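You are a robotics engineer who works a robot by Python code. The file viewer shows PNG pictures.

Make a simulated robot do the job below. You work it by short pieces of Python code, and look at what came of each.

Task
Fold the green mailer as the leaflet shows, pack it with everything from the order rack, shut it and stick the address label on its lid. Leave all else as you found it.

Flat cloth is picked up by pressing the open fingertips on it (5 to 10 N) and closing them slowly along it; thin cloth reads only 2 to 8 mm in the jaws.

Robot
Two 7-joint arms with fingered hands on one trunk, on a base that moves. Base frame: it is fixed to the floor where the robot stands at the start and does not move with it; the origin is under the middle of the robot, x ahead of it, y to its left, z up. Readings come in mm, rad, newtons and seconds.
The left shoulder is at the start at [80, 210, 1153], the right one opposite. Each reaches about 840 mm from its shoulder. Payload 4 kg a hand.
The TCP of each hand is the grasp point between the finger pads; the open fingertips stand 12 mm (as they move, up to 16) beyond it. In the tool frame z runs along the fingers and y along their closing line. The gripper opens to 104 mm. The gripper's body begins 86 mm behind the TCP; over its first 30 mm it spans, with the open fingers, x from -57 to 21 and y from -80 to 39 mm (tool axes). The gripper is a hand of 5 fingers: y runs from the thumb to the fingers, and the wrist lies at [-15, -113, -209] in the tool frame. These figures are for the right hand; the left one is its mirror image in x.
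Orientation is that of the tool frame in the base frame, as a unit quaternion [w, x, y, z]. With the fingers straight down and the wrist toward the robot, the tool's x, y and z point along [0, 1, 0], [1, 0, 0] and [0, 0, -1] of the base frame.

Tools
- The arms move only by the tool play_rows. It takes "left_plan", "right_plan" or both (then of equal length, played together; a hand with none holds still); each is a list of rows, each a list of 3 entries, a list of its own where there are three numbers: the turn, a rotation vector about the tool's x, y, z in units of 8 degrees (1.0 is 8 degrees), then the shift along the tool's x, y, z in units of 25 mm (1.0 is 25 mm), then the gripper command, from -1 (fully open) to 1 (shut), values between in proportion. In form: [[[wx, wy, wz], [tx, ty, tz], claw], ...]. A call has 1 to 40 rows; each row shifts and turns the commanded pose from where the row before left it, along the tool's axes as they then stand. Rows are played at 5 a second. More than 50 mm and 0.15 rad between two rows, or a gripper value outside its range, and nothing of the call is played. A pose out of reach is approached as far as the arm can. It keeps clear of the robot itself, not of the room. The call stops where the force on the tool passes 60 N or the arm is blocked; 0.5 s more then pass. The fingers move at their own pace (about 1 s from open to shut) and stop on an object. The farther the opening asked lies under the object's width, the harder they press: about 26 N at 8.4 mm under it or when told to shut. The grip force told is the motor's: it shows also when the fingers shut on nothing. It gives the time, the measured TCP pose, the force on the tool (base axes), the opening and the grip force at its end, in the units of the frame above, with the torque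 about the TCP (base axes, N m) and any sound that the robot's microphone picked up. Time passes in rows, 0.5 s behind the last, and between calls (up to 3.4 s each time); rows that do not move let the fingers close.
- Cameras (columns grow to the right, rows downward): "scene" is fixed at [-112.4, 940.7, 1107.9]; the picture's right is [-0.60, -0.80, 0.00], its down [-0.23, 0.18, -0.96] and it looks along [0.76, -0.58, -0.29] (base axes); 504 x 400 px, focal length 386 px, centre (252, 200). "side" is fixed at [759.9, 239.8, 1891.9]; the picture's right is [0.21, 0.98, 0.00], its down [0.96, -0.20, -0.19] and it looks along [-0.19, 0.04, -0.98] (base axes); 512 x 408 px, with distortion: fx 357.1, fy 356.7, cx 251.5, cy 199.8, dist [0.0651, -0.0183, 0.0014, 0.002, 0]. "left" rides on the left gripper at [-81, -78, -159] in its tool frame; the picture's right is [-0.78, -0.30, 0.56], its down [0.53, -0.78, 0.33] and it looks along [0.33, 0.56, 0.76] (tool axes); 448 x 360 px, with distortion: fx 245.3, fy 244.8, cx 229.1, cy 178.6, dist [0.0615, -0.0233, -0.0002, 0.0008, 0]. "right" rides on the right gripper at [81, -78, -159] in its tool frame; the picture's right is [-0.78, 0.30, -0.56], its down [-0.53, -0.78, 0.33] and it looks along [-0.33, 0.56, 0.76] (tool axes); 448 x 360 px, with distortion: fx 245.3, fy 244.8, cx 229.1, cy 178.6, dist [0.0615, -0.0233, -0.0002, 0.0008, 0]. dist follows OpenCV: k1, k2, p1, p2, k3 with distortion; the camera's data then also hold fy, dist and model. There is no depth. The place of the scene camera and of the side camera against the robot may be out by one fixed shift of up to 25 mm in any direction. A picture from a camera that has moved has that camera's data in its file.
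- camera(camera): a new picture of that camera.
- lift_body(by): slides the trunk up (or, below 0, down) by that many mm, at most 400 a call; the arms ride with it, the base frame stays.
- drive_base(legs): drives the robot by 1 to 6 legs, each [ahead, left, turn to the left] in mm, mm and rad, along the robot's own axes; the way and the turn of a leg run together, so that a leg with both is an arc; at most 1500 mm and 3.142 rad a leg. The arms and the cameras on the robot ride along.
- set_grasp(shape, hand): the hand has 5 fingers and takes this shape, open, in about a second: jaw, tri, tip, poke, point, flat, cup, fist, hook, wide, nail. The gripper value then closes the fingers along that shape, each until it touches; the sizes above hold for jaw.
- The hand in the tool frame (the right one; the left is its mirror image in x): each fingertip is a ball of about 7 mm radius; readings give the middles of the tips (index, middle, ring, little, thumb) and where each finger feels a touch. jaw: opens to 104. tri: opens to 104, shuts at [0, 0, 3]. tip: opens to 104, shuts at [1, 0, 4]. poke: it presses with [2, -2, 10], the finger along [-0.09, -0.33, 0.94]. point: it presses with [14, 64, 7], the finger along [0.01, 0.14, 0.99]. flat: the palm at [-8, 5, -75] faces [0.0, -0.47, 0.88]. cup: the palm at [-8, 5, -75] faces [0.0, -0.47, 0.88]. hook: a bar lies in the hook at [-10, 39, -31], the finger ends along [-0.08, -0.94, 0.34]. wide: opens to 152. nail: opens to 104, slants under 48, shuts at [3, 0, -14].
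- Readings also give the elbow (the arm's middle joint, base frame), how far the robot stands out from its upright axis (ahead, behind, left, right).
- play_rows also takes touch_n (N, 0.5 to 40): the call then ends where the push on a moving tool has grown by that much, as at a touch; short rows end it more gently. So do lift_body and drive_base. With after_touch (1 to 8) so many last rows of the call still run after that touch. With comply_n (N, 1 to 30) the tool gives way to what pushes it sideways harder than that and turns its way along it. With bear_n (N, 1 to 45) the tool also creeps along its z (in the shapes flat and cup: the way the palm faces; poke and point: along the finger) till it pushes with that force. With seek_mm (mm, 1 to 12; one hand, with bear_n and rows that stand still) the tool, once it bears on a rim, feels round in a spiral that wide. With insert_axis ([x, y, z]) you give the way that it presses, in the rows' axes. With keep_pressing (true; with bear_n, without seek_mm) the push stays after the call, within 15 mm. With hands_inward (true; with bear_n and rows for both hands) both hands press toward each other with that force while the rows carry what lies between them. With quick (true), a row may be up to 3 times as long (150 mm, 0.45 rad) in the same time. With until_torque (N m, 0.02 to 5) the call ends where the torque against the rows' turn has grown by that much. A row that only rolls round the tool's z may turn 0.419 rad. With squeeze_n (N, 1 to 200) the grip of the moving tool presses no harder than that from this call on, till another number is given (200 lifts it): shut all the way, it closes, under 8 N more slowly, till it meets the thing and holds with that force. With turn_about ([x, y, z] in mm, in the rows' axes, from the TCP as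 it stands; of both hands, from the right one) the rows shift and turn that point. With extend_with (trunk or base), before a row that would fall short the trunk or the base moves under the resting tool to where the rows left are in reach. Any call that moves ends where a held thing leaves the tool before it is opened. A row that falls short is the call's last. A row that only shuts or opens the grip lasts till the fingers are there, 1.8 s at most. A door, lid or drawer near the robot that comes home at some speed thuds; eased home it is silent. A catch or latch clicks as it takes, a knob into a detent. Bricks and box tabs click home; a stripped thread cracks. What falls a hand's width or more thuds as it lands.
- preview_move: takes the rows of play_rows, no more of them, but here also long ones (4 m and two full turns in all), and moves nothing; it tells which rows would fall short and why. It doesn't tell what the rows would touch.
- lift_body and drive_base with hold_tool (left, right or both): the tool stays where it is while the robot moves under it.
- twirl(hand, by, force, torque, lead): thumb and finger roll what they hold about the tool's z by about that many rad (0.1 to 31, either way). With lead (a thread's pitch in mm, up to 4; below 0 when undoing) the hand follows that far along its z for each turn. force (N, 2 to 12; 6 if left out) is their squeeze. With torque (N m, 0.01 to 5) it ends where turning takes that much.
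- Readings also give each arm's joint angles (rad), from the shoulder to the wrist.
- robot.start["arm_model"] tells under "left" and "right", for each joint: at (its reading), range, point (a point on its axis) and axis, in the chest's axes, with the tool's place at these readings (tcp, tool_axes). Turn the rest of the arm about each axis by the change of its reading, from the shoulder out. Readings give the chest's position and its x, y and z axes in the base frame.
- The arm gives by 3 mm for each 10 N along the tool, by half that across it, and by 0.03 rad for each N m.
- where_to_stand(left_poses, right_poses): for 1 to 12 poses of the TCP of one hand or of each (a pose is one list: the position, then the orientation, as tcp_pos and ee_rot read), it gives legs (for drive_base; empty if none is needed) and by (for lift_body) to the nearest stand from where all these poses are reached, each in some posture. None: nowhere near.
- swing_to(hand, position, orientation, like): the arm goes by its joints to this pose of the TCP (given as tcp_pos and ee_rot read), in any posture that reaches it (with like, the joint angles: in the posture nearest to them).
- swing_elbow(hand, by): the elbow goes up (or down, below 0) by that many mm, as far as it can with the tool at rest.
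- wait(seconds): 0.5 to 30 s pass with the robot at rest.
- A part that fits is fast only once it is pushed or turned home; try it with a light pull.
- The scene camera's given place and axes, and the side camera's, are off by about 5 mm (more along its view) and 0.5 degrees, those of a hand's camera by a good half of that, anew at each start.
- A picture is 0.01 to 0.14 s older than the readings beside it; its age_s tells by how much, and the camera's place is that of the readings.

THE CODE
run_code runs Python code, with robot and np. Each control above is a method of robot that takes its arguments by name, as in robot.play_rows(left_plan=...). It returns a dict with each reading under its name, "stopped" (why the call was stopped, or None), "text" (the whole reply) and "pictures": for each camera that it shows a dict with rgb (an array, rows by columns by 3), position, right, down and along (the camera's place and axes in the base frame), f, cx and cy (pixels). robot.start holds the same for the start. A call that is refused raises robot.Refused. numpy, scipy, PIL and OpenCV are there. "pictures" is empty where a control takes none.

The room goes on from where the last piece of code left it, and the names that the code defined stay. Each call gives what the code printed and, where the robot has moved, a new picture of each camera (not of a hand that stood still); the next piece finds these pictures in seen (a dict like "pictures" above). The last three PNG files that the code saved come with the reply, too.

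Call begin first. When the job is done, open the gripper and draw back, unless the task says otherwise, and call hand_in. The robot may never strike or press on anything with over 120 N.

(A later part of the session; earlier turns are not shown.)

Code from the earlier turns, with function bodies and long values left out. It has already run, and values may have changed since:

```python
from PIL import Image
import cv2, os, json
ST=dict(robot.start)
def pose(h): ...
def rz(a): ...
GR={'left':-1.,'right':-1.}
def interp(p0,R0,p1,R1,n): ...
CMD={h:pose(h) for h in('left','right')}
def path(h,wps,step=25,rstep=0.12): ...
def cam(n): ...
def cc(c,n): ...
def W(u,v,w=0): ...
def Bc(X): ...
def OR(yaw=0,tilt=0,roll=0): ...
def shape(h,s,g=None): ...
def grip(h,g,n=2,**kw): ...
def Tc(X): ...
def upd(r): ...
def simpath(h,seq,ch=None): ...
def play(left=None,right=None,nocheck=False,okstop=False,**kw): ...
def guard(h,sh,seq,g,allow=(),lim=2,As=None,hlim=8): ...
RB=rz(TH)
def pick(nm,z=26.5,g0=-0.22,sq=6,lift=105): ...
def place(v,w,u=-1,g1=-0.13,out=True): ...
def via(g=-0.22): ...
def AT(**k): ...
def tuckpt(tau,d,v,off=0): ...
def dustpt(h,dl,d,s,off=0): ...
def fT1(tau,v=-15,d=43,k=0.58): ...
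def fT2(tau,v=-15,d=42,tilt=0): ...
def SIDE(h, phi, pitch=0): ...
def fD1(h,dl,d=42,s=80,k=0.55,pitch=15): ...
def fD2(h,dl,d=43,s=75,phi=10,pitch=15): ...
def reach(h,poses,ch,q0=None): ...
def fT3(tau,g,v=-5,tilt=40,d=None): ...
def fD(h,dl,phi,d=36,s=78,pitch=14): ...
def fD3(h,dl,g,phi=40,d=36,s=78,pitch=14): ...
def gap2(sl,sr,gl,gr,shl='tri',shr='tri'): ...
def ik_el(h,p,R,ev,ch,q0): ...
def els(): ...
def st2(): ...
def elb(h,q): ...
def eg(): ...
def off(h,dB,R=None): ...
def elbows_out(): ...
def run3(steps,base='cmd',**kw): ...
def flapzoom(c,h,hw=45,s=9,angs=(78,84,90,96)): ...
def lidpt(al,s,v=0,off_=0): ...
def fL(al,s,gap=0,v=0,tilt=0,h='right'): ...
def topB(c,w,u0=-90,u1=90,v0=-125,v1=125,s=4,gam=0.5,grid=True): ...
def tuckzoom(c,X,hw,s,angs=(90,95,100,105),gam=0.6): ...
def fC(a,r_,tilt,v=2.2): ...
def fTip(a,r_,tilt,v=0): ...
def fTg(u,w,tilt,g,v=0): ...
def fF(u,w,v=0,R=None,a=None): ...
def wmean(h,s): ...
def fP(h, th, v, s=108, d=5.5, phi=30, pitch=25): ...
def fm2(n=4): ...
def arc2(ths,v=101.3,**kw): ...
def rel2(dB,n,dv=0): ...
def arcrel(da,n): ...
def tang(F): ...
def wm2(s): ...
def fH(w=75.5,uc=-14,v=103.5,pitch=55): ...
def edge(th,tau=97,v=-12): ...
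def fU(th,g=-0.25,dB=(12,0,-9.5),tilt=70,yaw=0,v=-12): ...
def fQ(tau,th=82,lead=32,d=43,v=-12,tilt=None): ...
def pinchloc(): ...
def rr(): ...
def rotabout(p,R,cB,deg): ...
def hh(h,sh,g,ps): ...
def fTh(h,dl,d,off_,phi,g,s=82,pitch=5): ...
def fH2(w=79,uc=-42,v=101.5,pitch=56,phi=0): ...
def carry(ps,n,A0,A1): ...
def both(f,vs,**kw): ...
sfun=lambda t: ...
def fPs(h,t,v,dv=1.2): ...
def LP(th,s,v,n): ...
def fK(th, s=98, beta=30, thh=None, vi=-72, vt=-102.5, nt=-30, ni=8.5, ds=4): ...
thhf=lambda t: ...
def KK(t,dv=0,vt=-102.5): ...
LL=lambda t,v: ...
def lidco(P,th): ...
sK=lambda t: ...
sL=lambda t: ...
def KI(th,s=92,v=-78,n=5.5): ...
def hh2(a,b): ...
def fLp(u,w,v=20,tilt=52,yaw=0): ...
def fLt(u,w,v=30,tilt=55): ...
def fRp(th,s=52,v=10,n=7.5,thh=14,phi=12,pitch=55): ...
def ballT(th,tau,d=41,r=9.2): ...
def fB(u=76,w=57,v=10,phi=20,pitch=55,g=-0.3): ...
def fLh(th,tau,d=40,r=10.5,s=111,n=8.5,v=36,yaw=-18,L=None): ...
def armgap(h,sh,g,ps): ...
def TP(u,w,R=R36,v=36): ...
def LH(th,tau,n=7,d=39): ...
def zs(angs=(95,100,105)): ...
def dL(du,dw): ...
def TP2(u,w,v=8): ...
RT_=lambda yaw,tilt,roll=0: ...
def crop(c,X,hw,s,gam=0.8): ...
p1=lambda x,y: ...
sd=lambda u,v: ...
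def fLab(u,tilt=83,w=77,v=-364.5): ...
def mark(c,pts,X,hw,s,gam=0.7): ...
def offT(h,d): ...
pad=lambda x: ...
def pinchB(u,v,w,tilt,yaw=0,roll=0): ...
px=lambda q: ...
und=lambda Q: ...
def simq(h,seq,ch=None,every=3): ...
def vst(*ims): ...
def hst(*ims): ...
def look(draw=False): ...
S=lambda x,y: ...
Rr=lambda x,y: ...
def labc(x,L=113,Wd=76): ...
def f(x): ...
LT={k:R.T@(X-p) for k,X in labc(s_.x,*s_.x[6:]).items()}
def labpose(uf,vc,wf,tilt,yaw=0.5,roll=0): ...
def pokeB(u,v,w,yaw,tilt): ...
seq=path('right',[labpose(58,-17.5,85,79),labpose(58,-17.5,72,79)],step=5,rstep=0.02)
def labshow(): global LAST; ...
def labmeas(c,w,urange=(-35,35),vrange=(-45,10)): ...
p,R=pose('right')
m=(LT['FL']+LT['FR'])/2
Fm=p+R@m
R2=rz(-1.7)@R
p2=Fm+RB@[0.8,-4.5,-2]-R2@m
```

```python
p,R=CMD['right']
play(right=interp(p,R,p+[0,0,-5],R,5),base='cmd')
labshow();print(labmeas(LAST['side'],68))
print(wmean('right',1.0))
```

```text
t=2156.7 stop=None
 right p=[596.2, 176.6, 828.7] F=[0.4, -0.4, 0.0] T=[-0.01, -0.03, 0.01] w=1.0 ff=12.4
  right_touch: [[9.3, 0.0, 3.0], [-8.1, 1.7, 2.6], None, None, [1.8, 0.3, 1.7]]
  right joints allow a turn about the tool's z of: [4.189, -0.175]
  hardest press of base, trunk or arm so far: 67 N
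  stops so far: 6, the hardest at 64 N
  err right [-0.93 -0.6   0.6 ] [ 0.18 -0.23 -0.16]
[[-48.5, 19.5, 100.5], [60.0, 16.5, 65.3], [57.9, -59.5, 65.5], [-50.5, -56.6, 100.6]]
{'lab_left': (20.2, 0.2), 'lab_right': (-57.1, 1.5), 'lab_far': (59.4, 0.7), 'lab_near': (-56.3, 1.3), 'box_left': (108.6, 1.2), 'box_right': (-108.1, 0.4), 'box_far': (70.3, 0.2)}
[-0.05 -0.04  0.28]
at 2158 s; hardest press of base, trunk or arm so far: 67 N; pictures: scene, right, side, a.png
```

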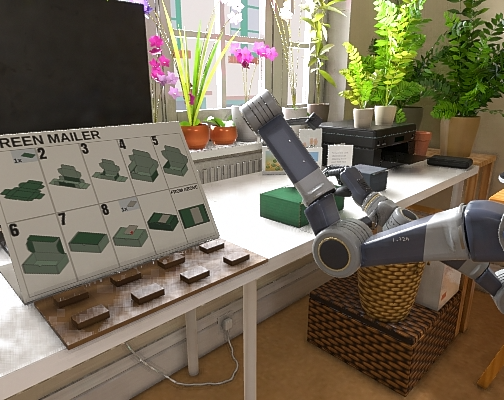

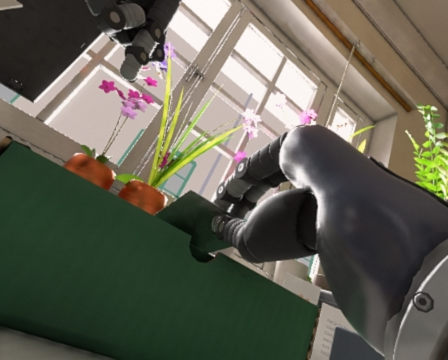

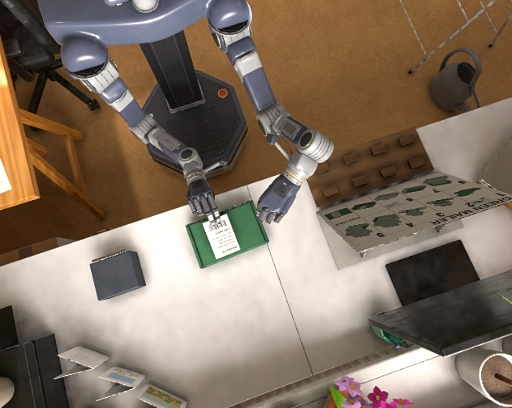

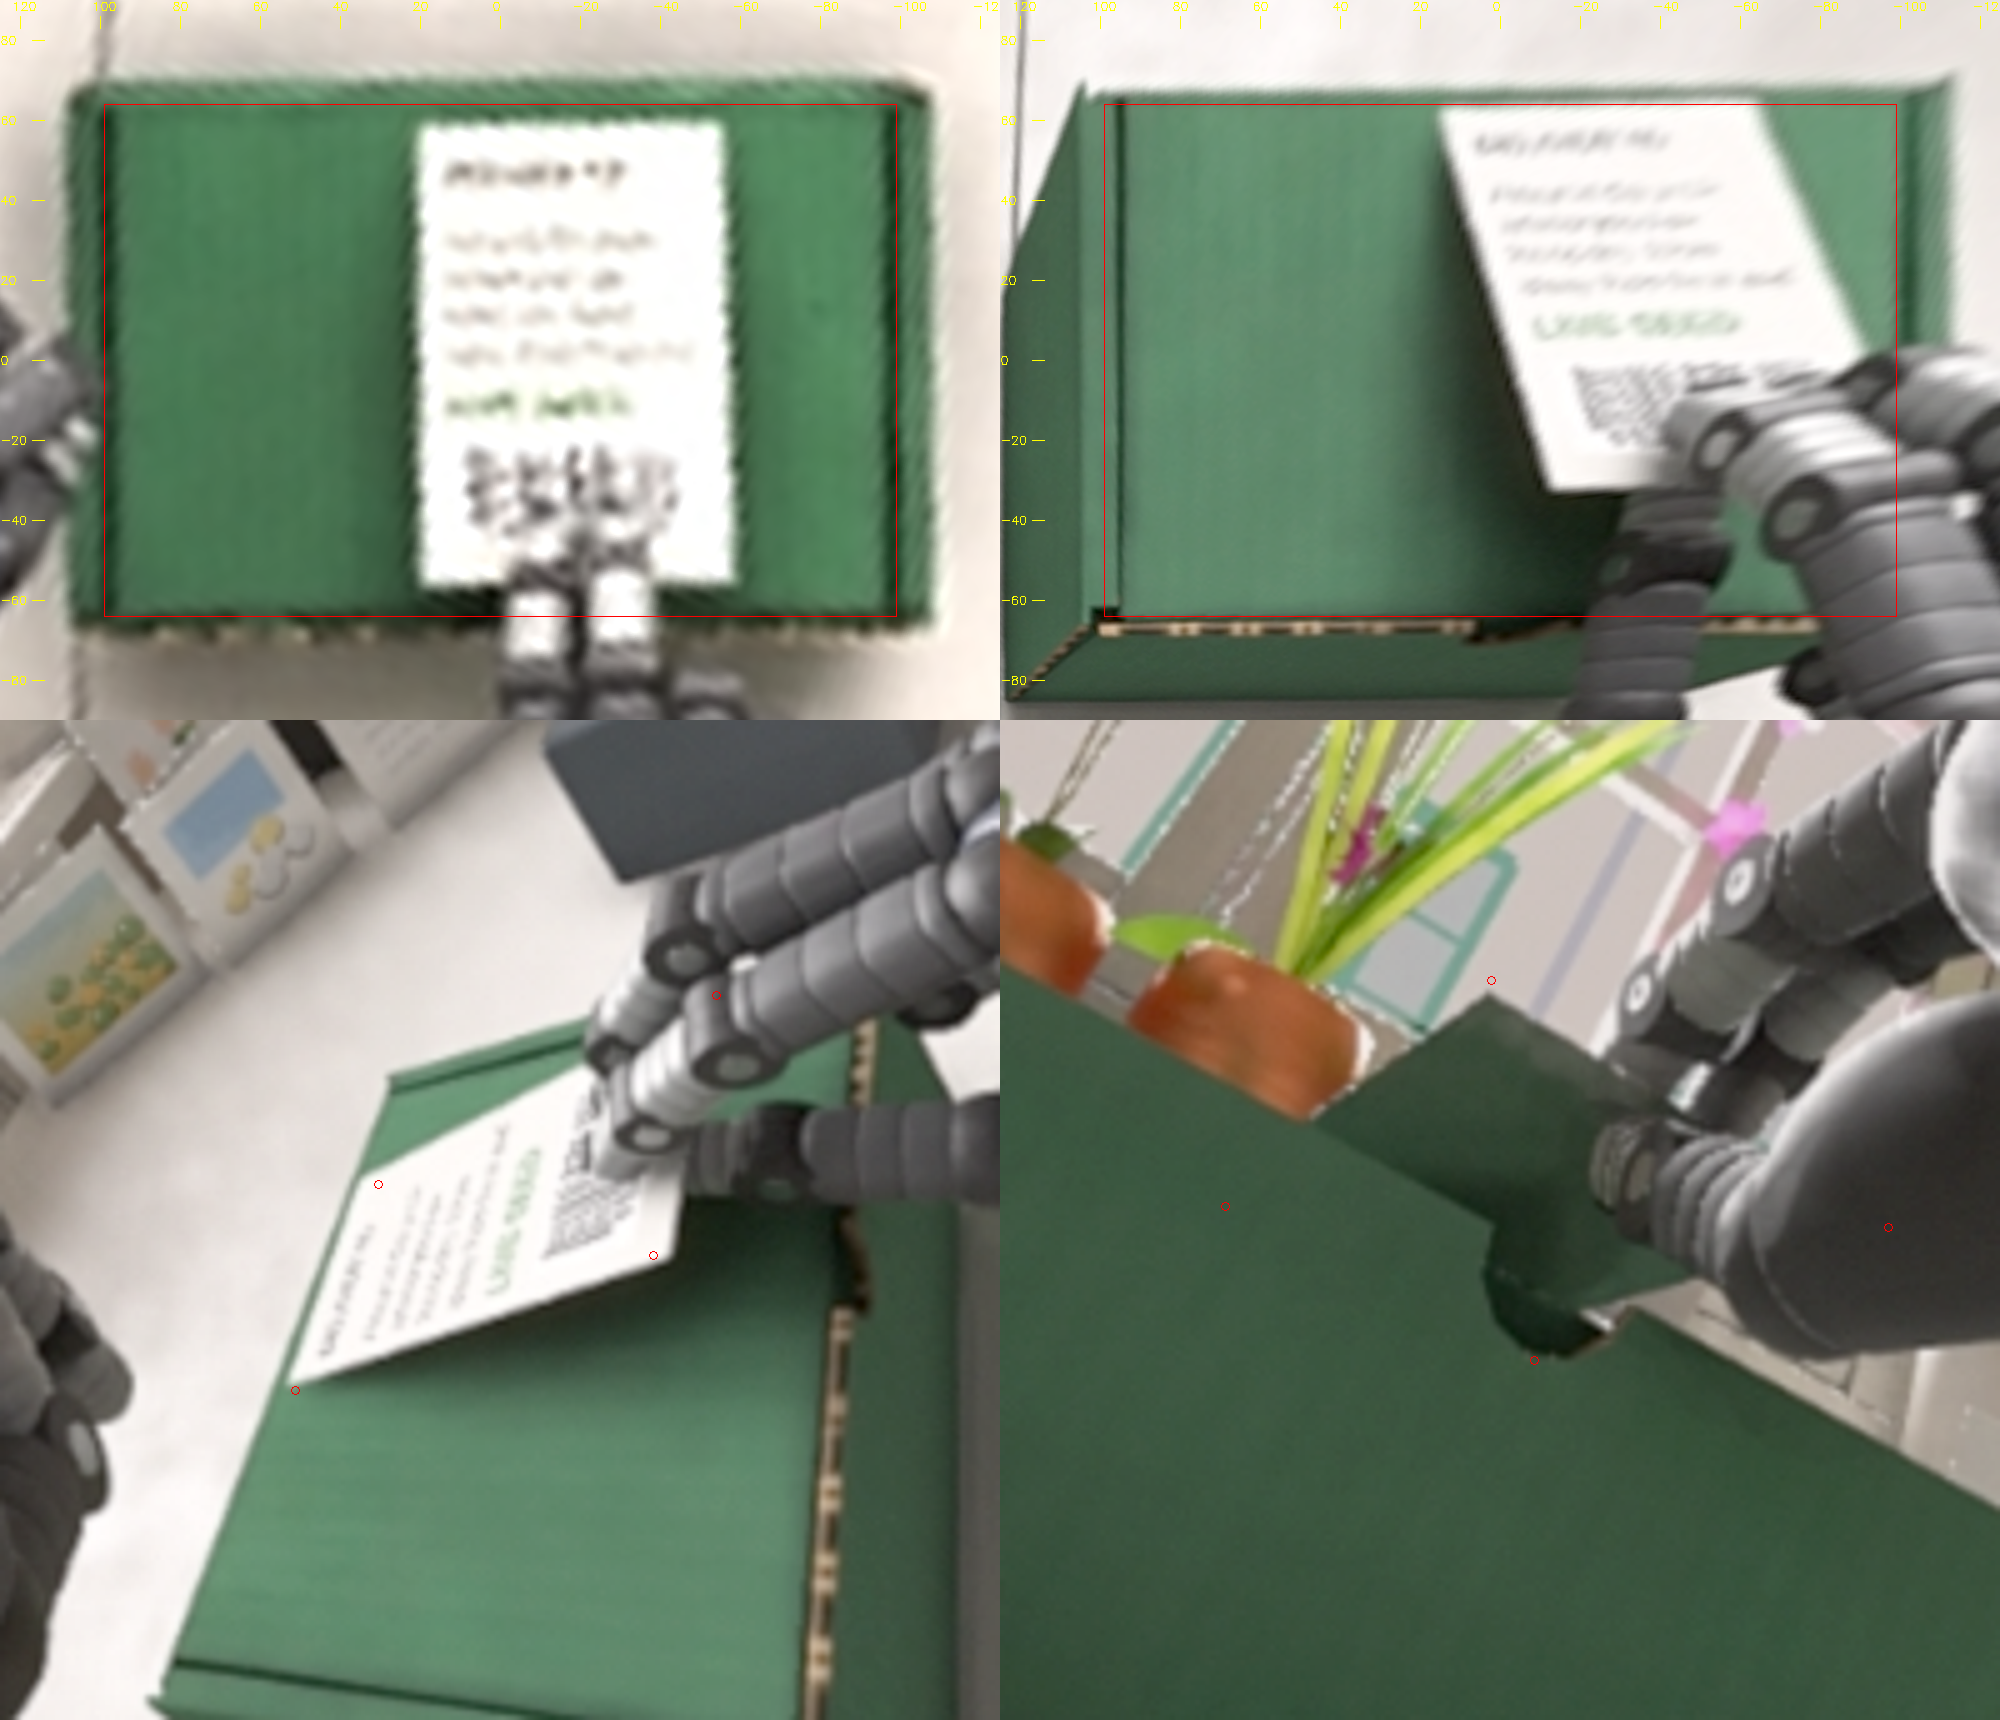

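```python
p,R=CMD['right']
play(right=interp(p,R,p+RB@[-1.2,0.3,0],R,3),base='cmd',quiet=True)
TIPL=np.array([-1.8,4.7,4.1])
def pk(u,v,w,yaw=-58,tilt=30):
    R=OR(yaw,tilt);return (W(u,v,w)-R@TIPL,R)
seq=path('left',[pk(40,50,150),pk(47,-18,125),pk(47,-18,96)],step=10,rstep=0.05)
guard('left','poke',seq,1)
print(simpath('left',seq))
play(left=seq)
st2();eg();print(Tc(np.array(ST['left_elbow'])))
look()
```

```text
clear left {}
  hands (51.8, 'thumb', 'tip0', 17)
(np.float64(-1.2507298402772145), np.float64(0.44541252440229795), np.float64(0.0712675400461607), array([-0.04,  1.24, -0.08,  0.88,  0.92, -1.25, -0.76]))
t=2162.5 stop=None
 left p=[682.9, 198.5, 831.7] F=[-0.1, -0.6, -0.3] T=[-0.04, -0.02, -0.01] w=0.1 ff=0.0
  right_touch: [[8.9, 1.2, 2.8], [-8.4, 1.5, 2.5], None, None, [0.2, 0.3, 1.9]]
  left joints allow a turn about the tool's z of: [0.698, -2.443]
  hardest press of base, trunk or arm so far: 67 N
  stops so far: 6, the hardest at 64 N
  err left [-0.2   0.12  0.1 ] [ 0.27 -0.33  0.2 ]
left [ 45.1 -11.7  97.3] [[43.6, -14.9, 94.4], [37.6, 14.9, 136.1], [27.4, 5.3, 130.6]] F [-0.2 -0.6 -0.3] None
right [-45.9 -18.3  94. ] [[-41.5, -9.2, 99.7], [-41.5, -25.7, 100.1], [-44.0, -17.4, 90.6]] F [-0.8  0.2 -0.3] [[8.9, 1.2, 2.8], [-8.4, 1.5, 2.5], None, None, [0.2, 0.3, 1.9]]
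elbows [[355.0, 203.0, -122.0], [152.0, -168.0, -292.0]] j6 -1.255 -0.457
 elbow gap 456.0
[-334.47  179.1    47.1 ]
at 2163 s; hardest press of base, trunk or arm so far: 67 N; pictures: scene, left, side, a.png
```

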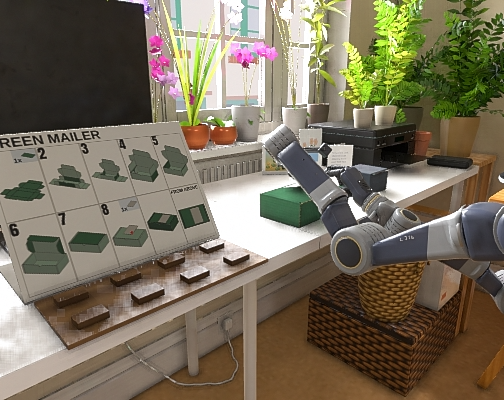

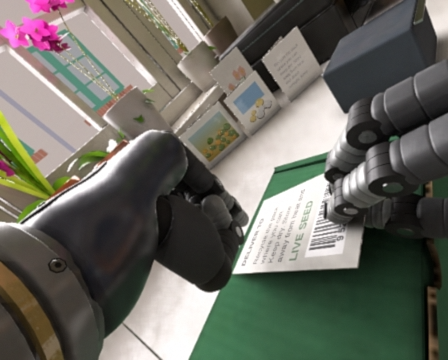

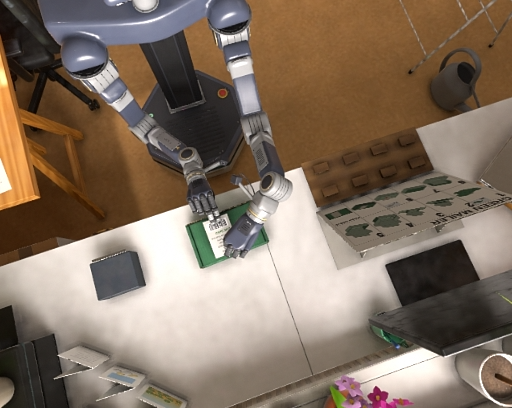

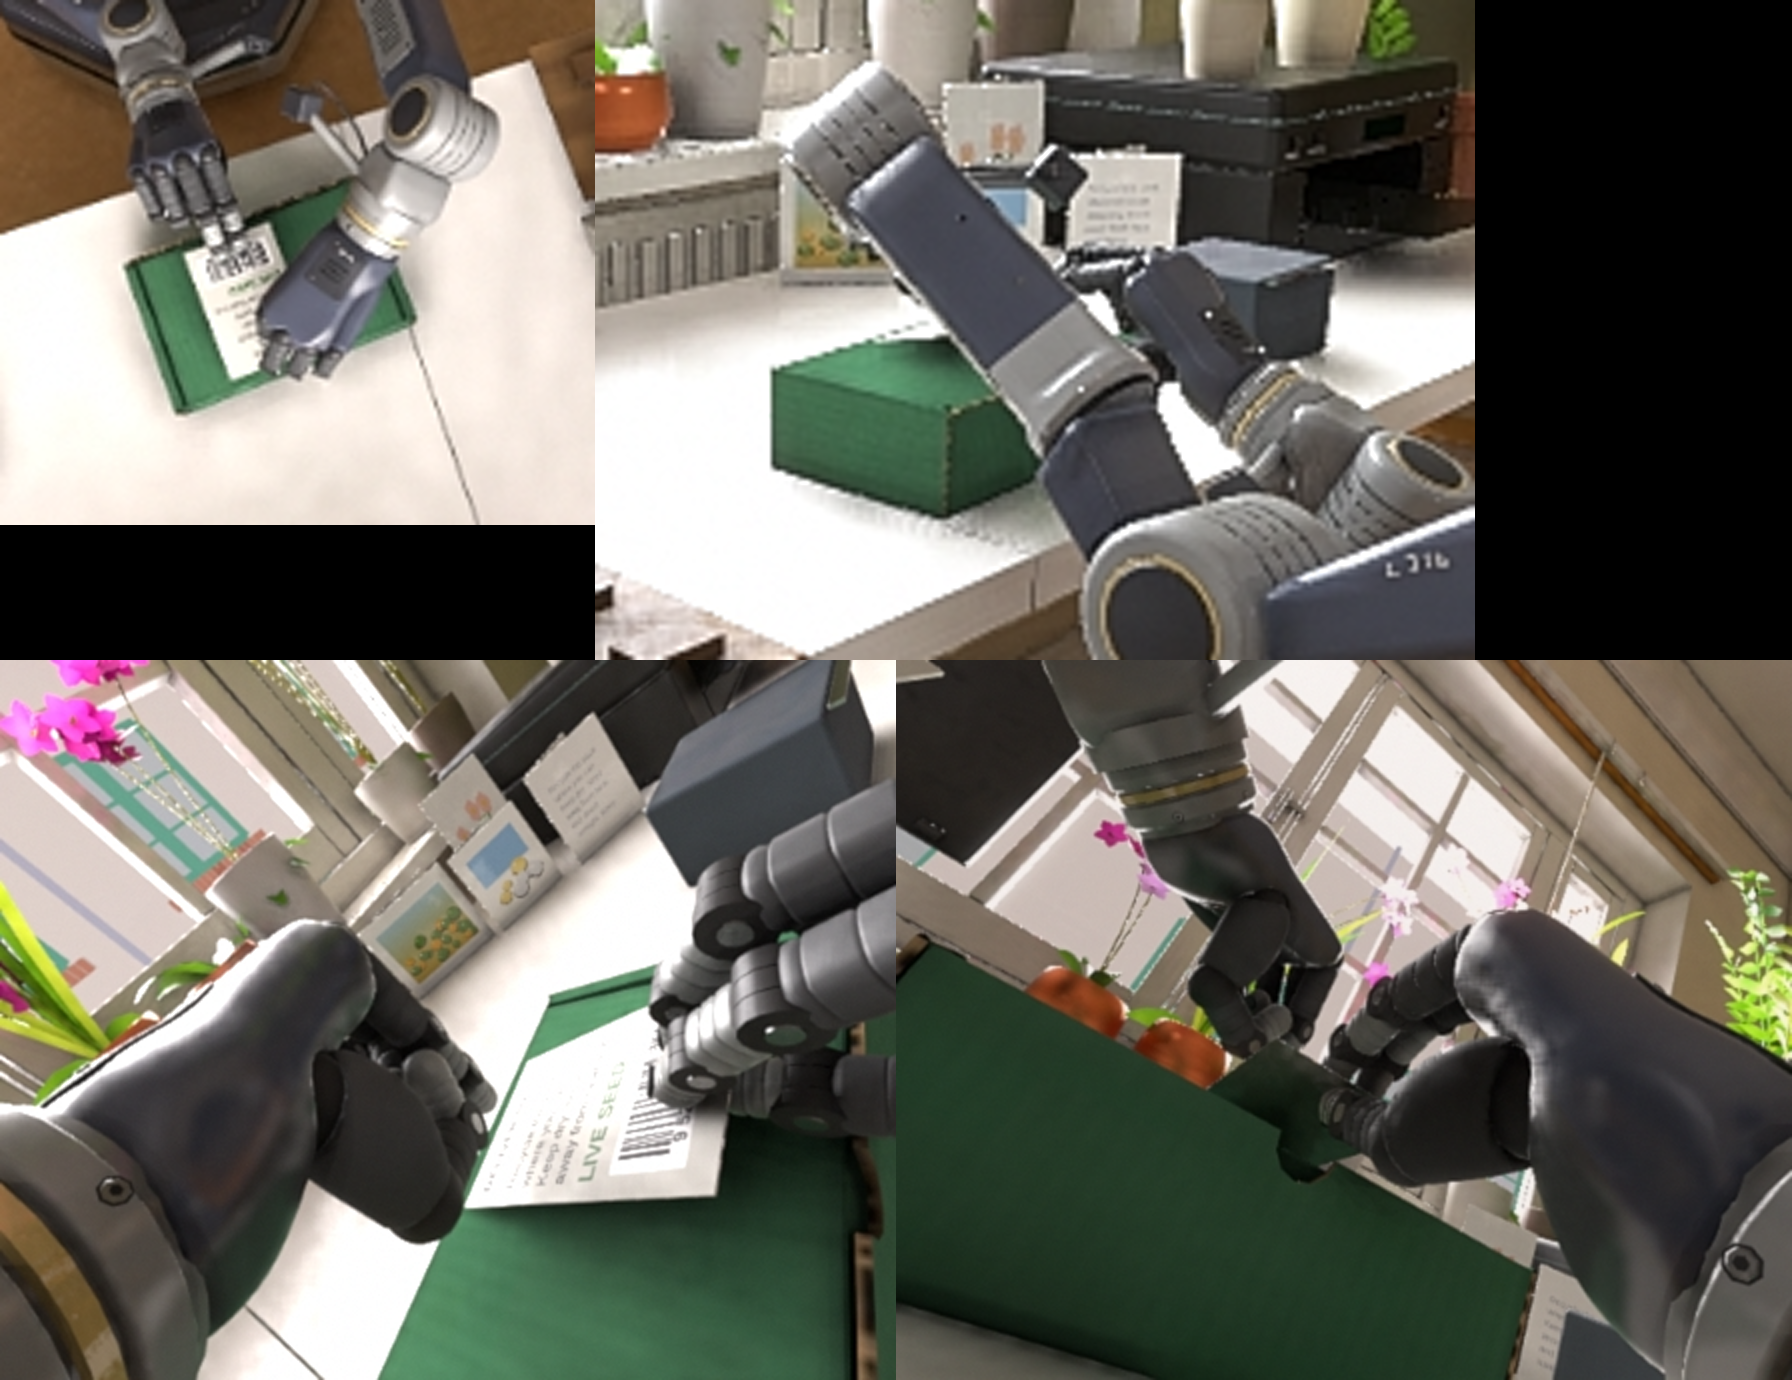

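```python
print(ST['left_fingertips'])
p,R=pose('left')
r=play(left=interp(p,R,p+RB@[2.5,-2,-8],R,4),quiet=True)
p,R=pose('left')
r=play(left=interp(p,R,p+RB@[0,0,-12],R,16),touch_n=1.5)
print(r['stopped']);st2();print(wmean('left',1.0))
labshow()
```

```text
[[-3.0, 0.2, 3.4], [8.1, -3.6, -46.8], [24.8, -6.5, -54.9], [37.3, -7.9, -61.8], [-5.7, -3.9, -40.8]]
t=2167.5 stop=stopped in row 16 (left hand): the force on the tool changed by as much as was asked; the commanded pose now lies on the row's line, as far along as the tool got
 left p=[686.1, 194.6, 814.8] F=[1.0, 0.7, 1.6] T=[-0.03, 0.01, 0.01] w=0.1 ff=0.0
  left_touch: [[-4.3, -4.7, 7.4], None, None, None, None]
  right_touch: [[9.0, 0.9, 2.5], [-7.9, 0.9, 3.6], None, None, [1.8, 1.5, 2.7]]
  left joints allow a turn about the tool's z of: [0.698, -2.443]
  hardest press of base, trunk or arm so far: 67 N
  stops so far: 6, the hardest at 64 N
  stopped in row 16 (left hand): the force on the tool changed by as much as was asked; the commanded pose now lies on the row's line, as far along as the tool got
  err left [-0.5 -1.7  3.1] [0. 0. 0.]
stopped: stopped in row 16 (left hand): the force on the tool changed by as much as was asked; the commanded pose now lies on the row's line, as far along as the tool got
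stopped in row 16 (left hand): the force on the tool changed by as much as was asked; the commanded pose now lies on the row's line, as far along as the tool got
left [ 47.6 -16.1  80.4] [[45.3, -18.2, 77.2], [40.1, 10.5, 119.2], [29.9, 0.9, 113.7]] F [1.1 0.5 1.6] [[-4.3, -4.7, 7.4], None, None, None, None]
right [-45.4 -18.8  94.2] [[-41.0, -9.8, 99.9], [-41.0, -26.3, 100.3], [-44.1, -17.6, 89.5]] F [-0.9 -0.6 -0.3] [[9.0, 0.9, 2.5], [-7.9, 0.9, 3.6], None, None, [1.8, 1.5, 2.7]]
[-0.06  0.22  0.6 ]
[[-49.9, 20.0, 100.4], [58.6, 17.4, 65.3], [56.8, -58.7, 65.5], [-51.8, -56.1, 100.6]]
at 2168 s; hardest press of base, trunk or arm so far: 67 N; pictures: scene, left, side, a.png
```

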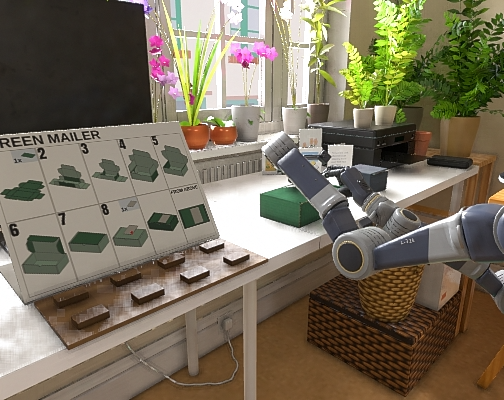

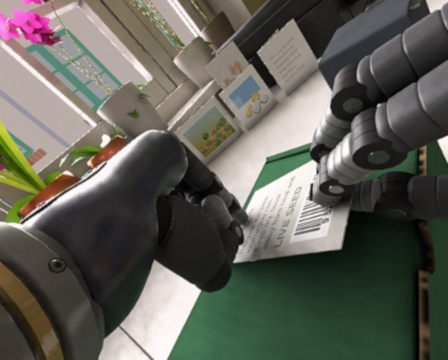

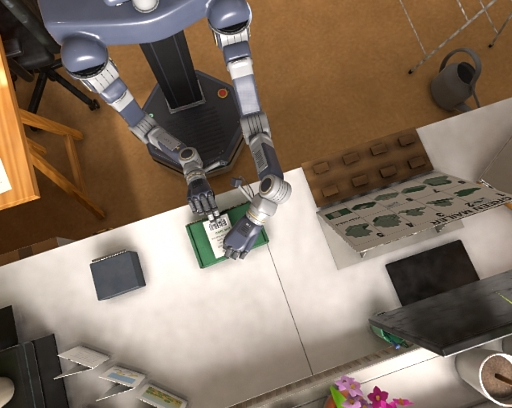

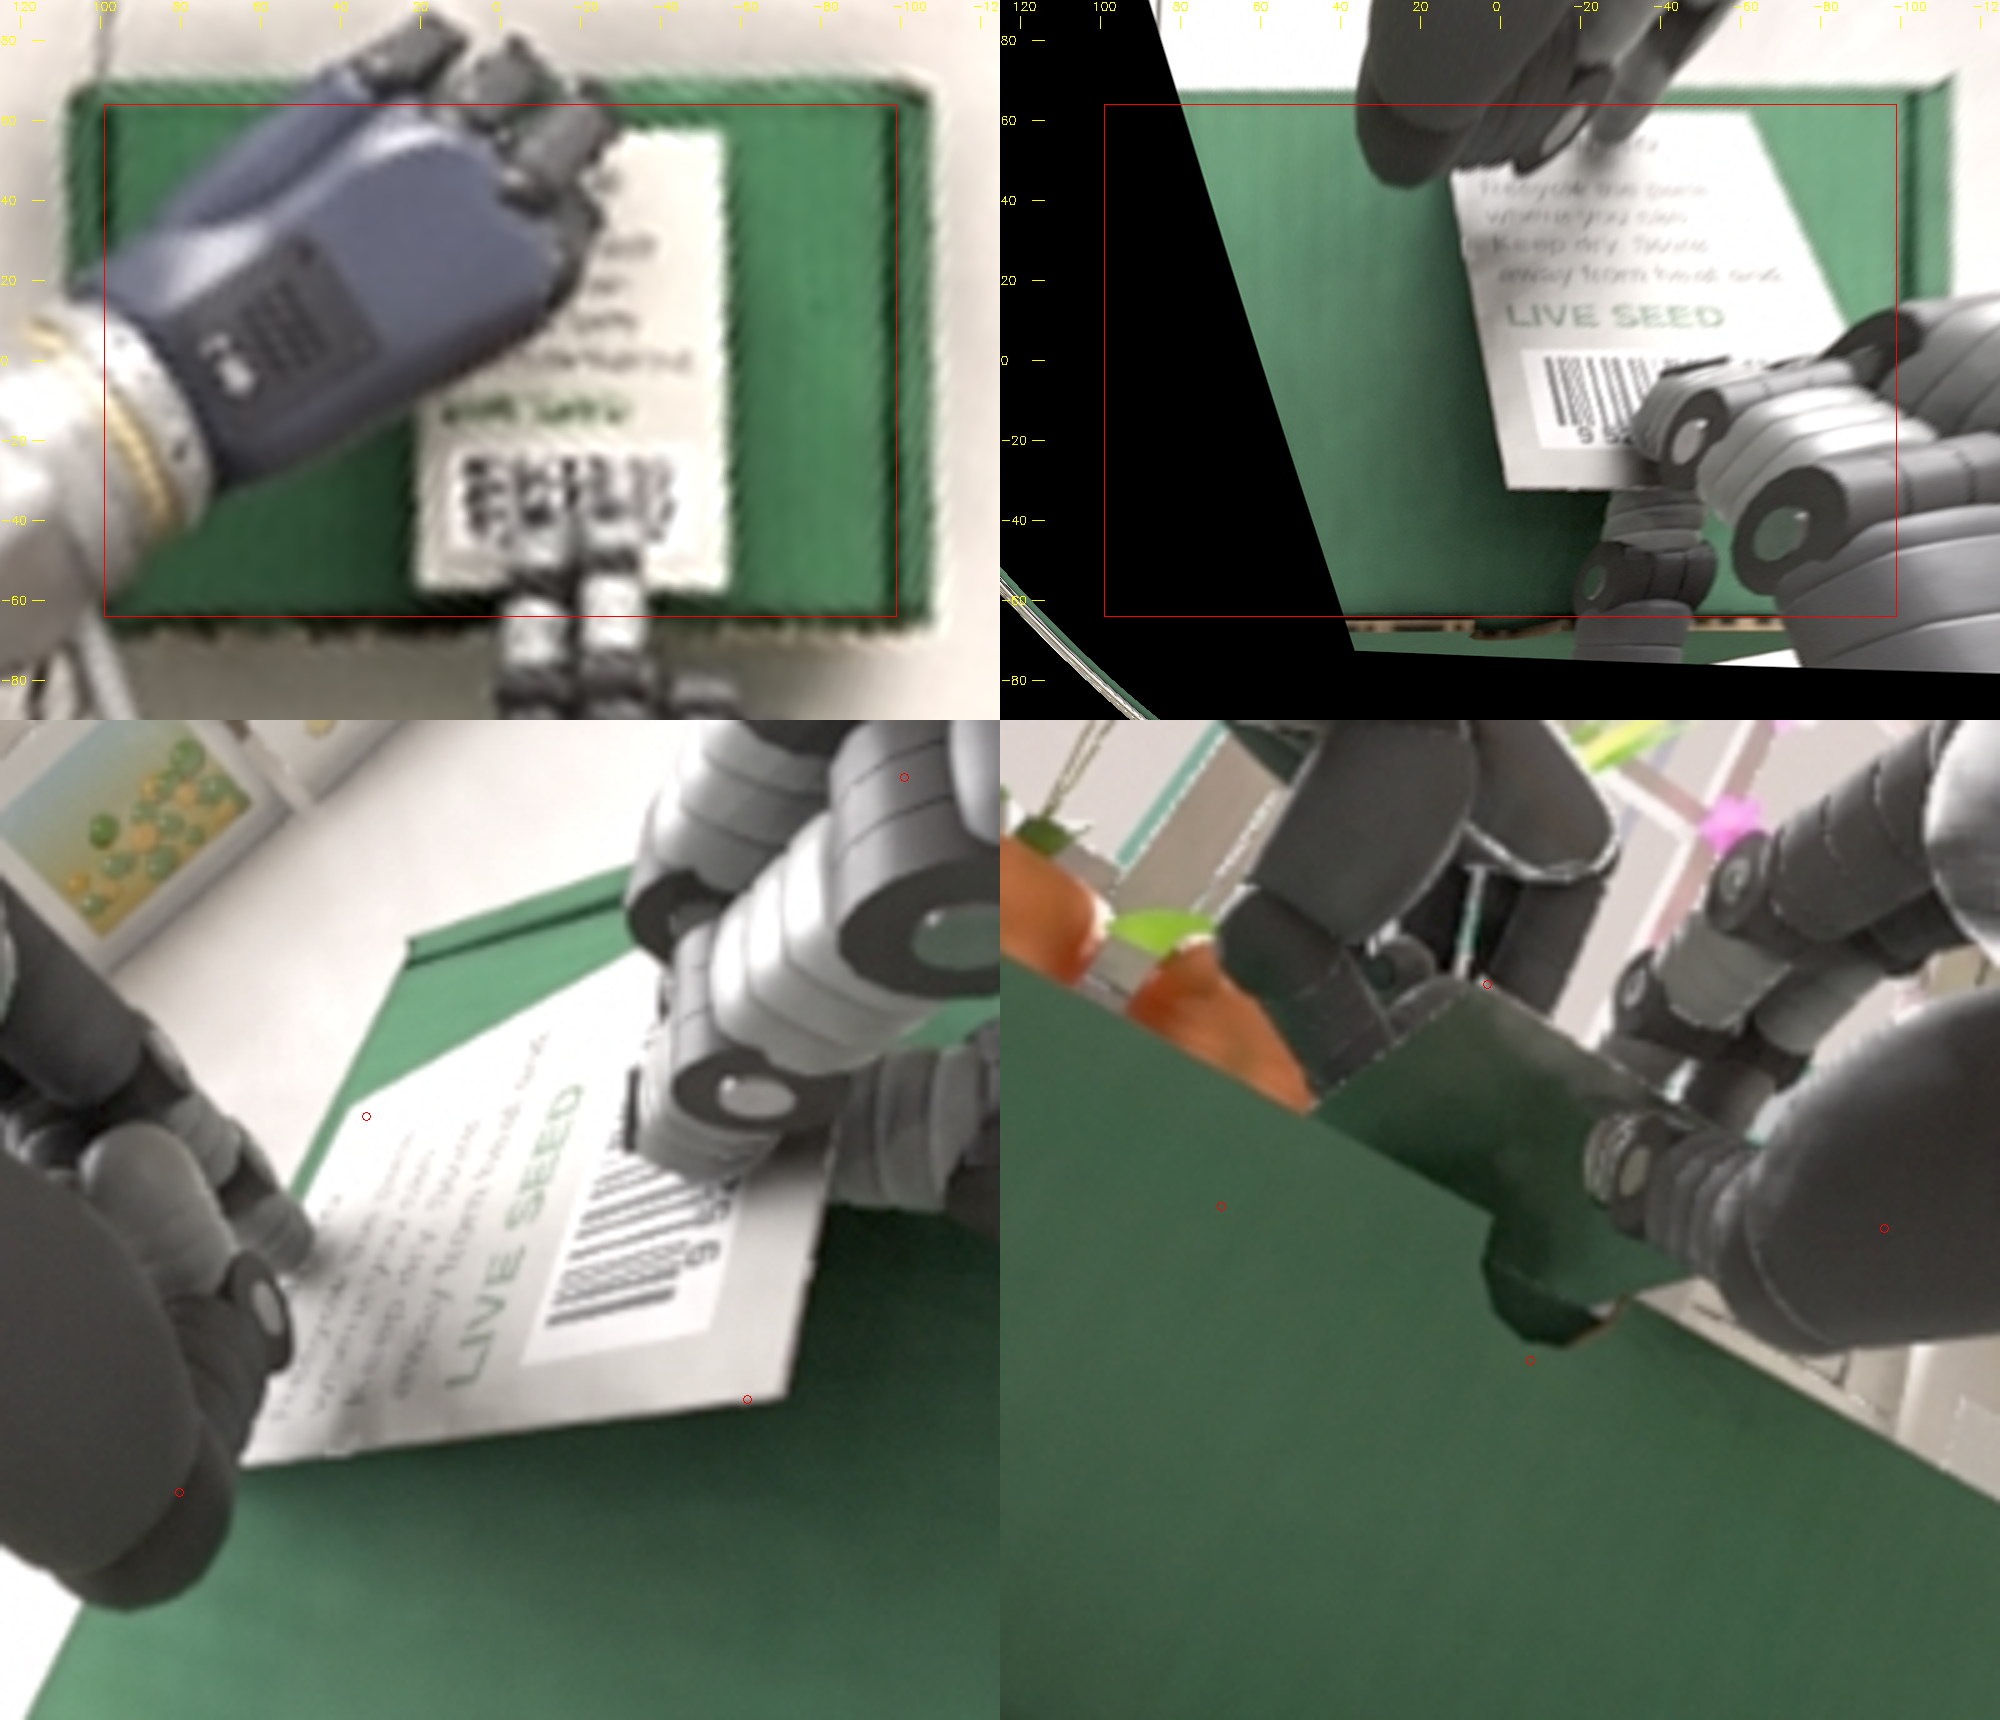

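```python
r=upd(robot.play_rows(left_plan=[[[0,0,0],[0,0,0],GR['left']]]*8,bear_n=2.5,keep_pressing=True));print(r['text'][:900])
r=grip('right',0.82,3);print(r['stopped'],ST['right_width']);st2()
labshow()
```

```text
t: 2170.7
left_tcp_pos: [685.7, 196.2, 812.7]
left_ee_rot: [0.242, 0.904, 0.34, 0.095]
left_force: [0.8, -1.3, 4.4]
left_mean force: [0.3, 0.21, 2.21]
left_still pressing with: 2.5
left_torque: [0.0, 0.0, -0.01]
left_width: 0.1
left_finger_force: 0.0
left_shape: poke
left_fingertips: [[-2.2, 0.3, 2.8], [8.1, -3.6, -46.8], [24.8, -6.5, -54.9], [37.3, -7.9, -61.8], [-5.7, -3.9, -40.8]]
left_touch: [[-3.7, -2.3, 6.8], -, -, -, -]
left_joint angles: [-0.052, 1.194, -0.077, 0.897, 0.908, -1.225, -0.775]
left_elbow: [310.2, 358.6, 772.2]
right_tcp_pos: [594.7, 176.9, 828.6]
right_ee_rot: [0.415, 0.505, 0.583, 0.482]
right_force: [-0.2, 0.4, -0.4]
right_mean force: [-0.01, 0.04, -0.24]
right_torque: [0.05, -0.01, 0.0]
right_width: 0.0
right_finger_force: 12.3
right_shape: tri
right_fingertips: [[9.1, 6.4, 3.1], [-8.5, 5.8, 2.9], [-23.9, -4.5, -64.8], [-37.1, -5.1, -71.7], [0.6, -3.8, 1.9]]
righ
None 10.2
left [ 47.2 -14.   78.3] [[46.2, -16.5, 76.0], [39.8, 12.6, 117.1], [29.6, 3.0, 111.7]] F [-0.7  0.   2.5] [[-2.4, -2.6, 7.1], None, None, None, None]
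right [-45.3 -19.   94.1] [[-39.3, -10.3, 103.2], [-40.5, -27.0, 103.5], [-44.9, -17.4, 85.6]] F [-0.7  0.3  0.2] None
[[-49.9, 19.9, 100.3], [58.5, 17.1, 64.8], [56.5, -59.0, 65.0], [-51.8, -56.2, 100.5]]
at 2172 s; hardest press of base, trunk or arm so far: 67 N; pictures: scene, right, side, a.png
```

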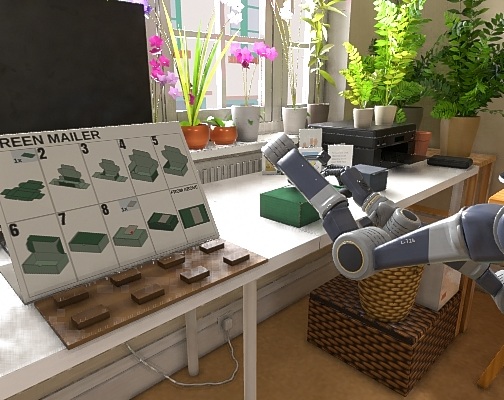

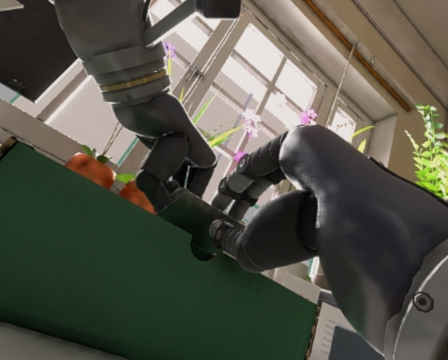

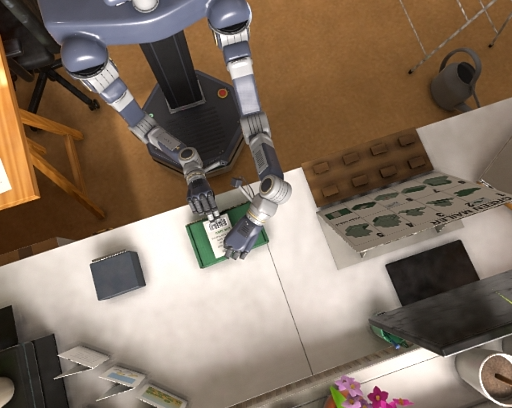

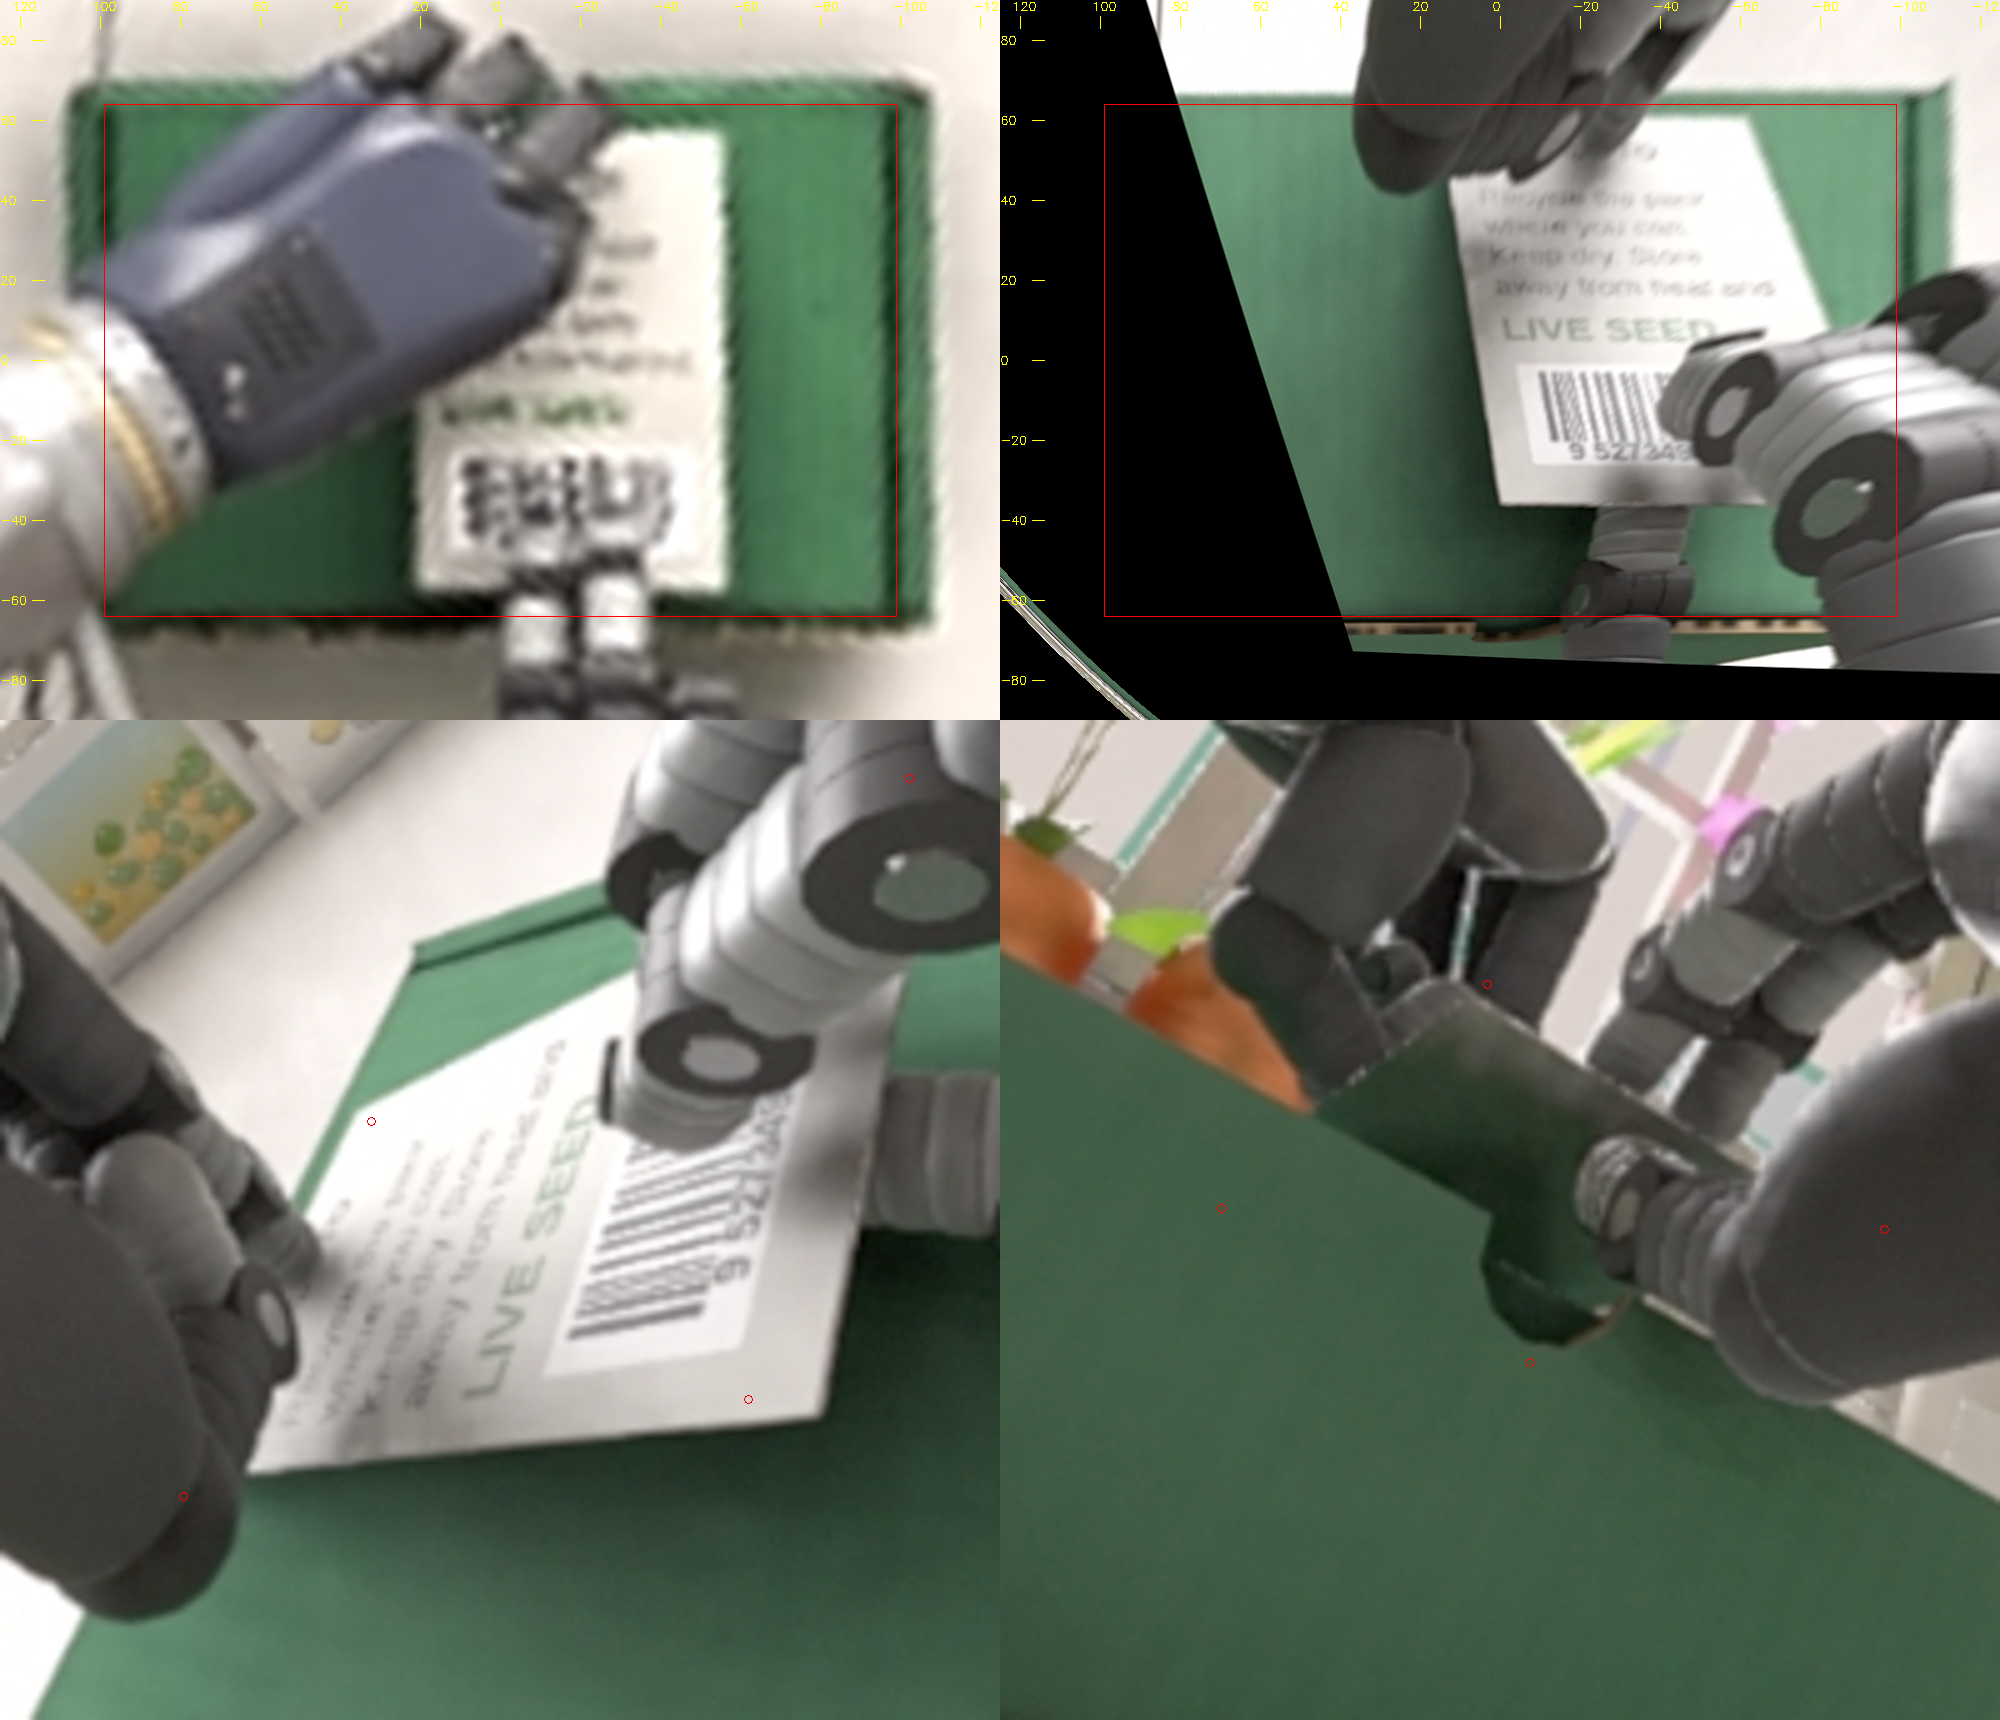

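```python
seq=path('right',[off('right',(-8,0,0)),off('right',(-14,0,-2)),off('right',(-22,0,-4))],step=0.8)
print(len(seq))
play(right=seq)
st2();labshow()
```

```text
30
t=2178.9 stop=None
 right p=[571.8, 173.6, 825.3] F=[-1.6, -0.2, -0.6] T=[0.02, 0.03, 0.02] w=11.2 ff=0.2
  left_still pressing with: 2.5
  left_touch: [[-2.2, -1.4, 8.3], None, None, None, None]
  right joints allow a turn about the tool's z of: [4.014, -0.175]
  hardest press of base, trunk or arm so far: 67 N
  stops so far: 6, the hardest at 64 N
  err right [-1.29  0.34  0.8 ] [-0.02 -0.18  0.29]
left [ 47.7 -14.9  75.3] [[46.8, -17.4, 73.0], [40.4, 11.7, 114.1], [30.2, 2.1, 108.7]] F [-0.2  0.   1.5] [[-2.2, -1.4, 8.3], None, None, None, None]
right [-68.6 -18.4  90.9] [[-62.6, -9.5, 101.1], [-63.5, -26.7, 102.0], [-67.8, -18.3, 77.1]] F [-1.6  0.1 -0.6] None
[[-73.3, 20.5, 97.1], [35.2, 18.1, 61.9], [33.6, -58.0, 62.1], [-74.9, -55.6, 97.3]]
at 2179 s; hardest press of base, trunk or arm so far: 67 N; pictures: scene, right, side, a.png
```

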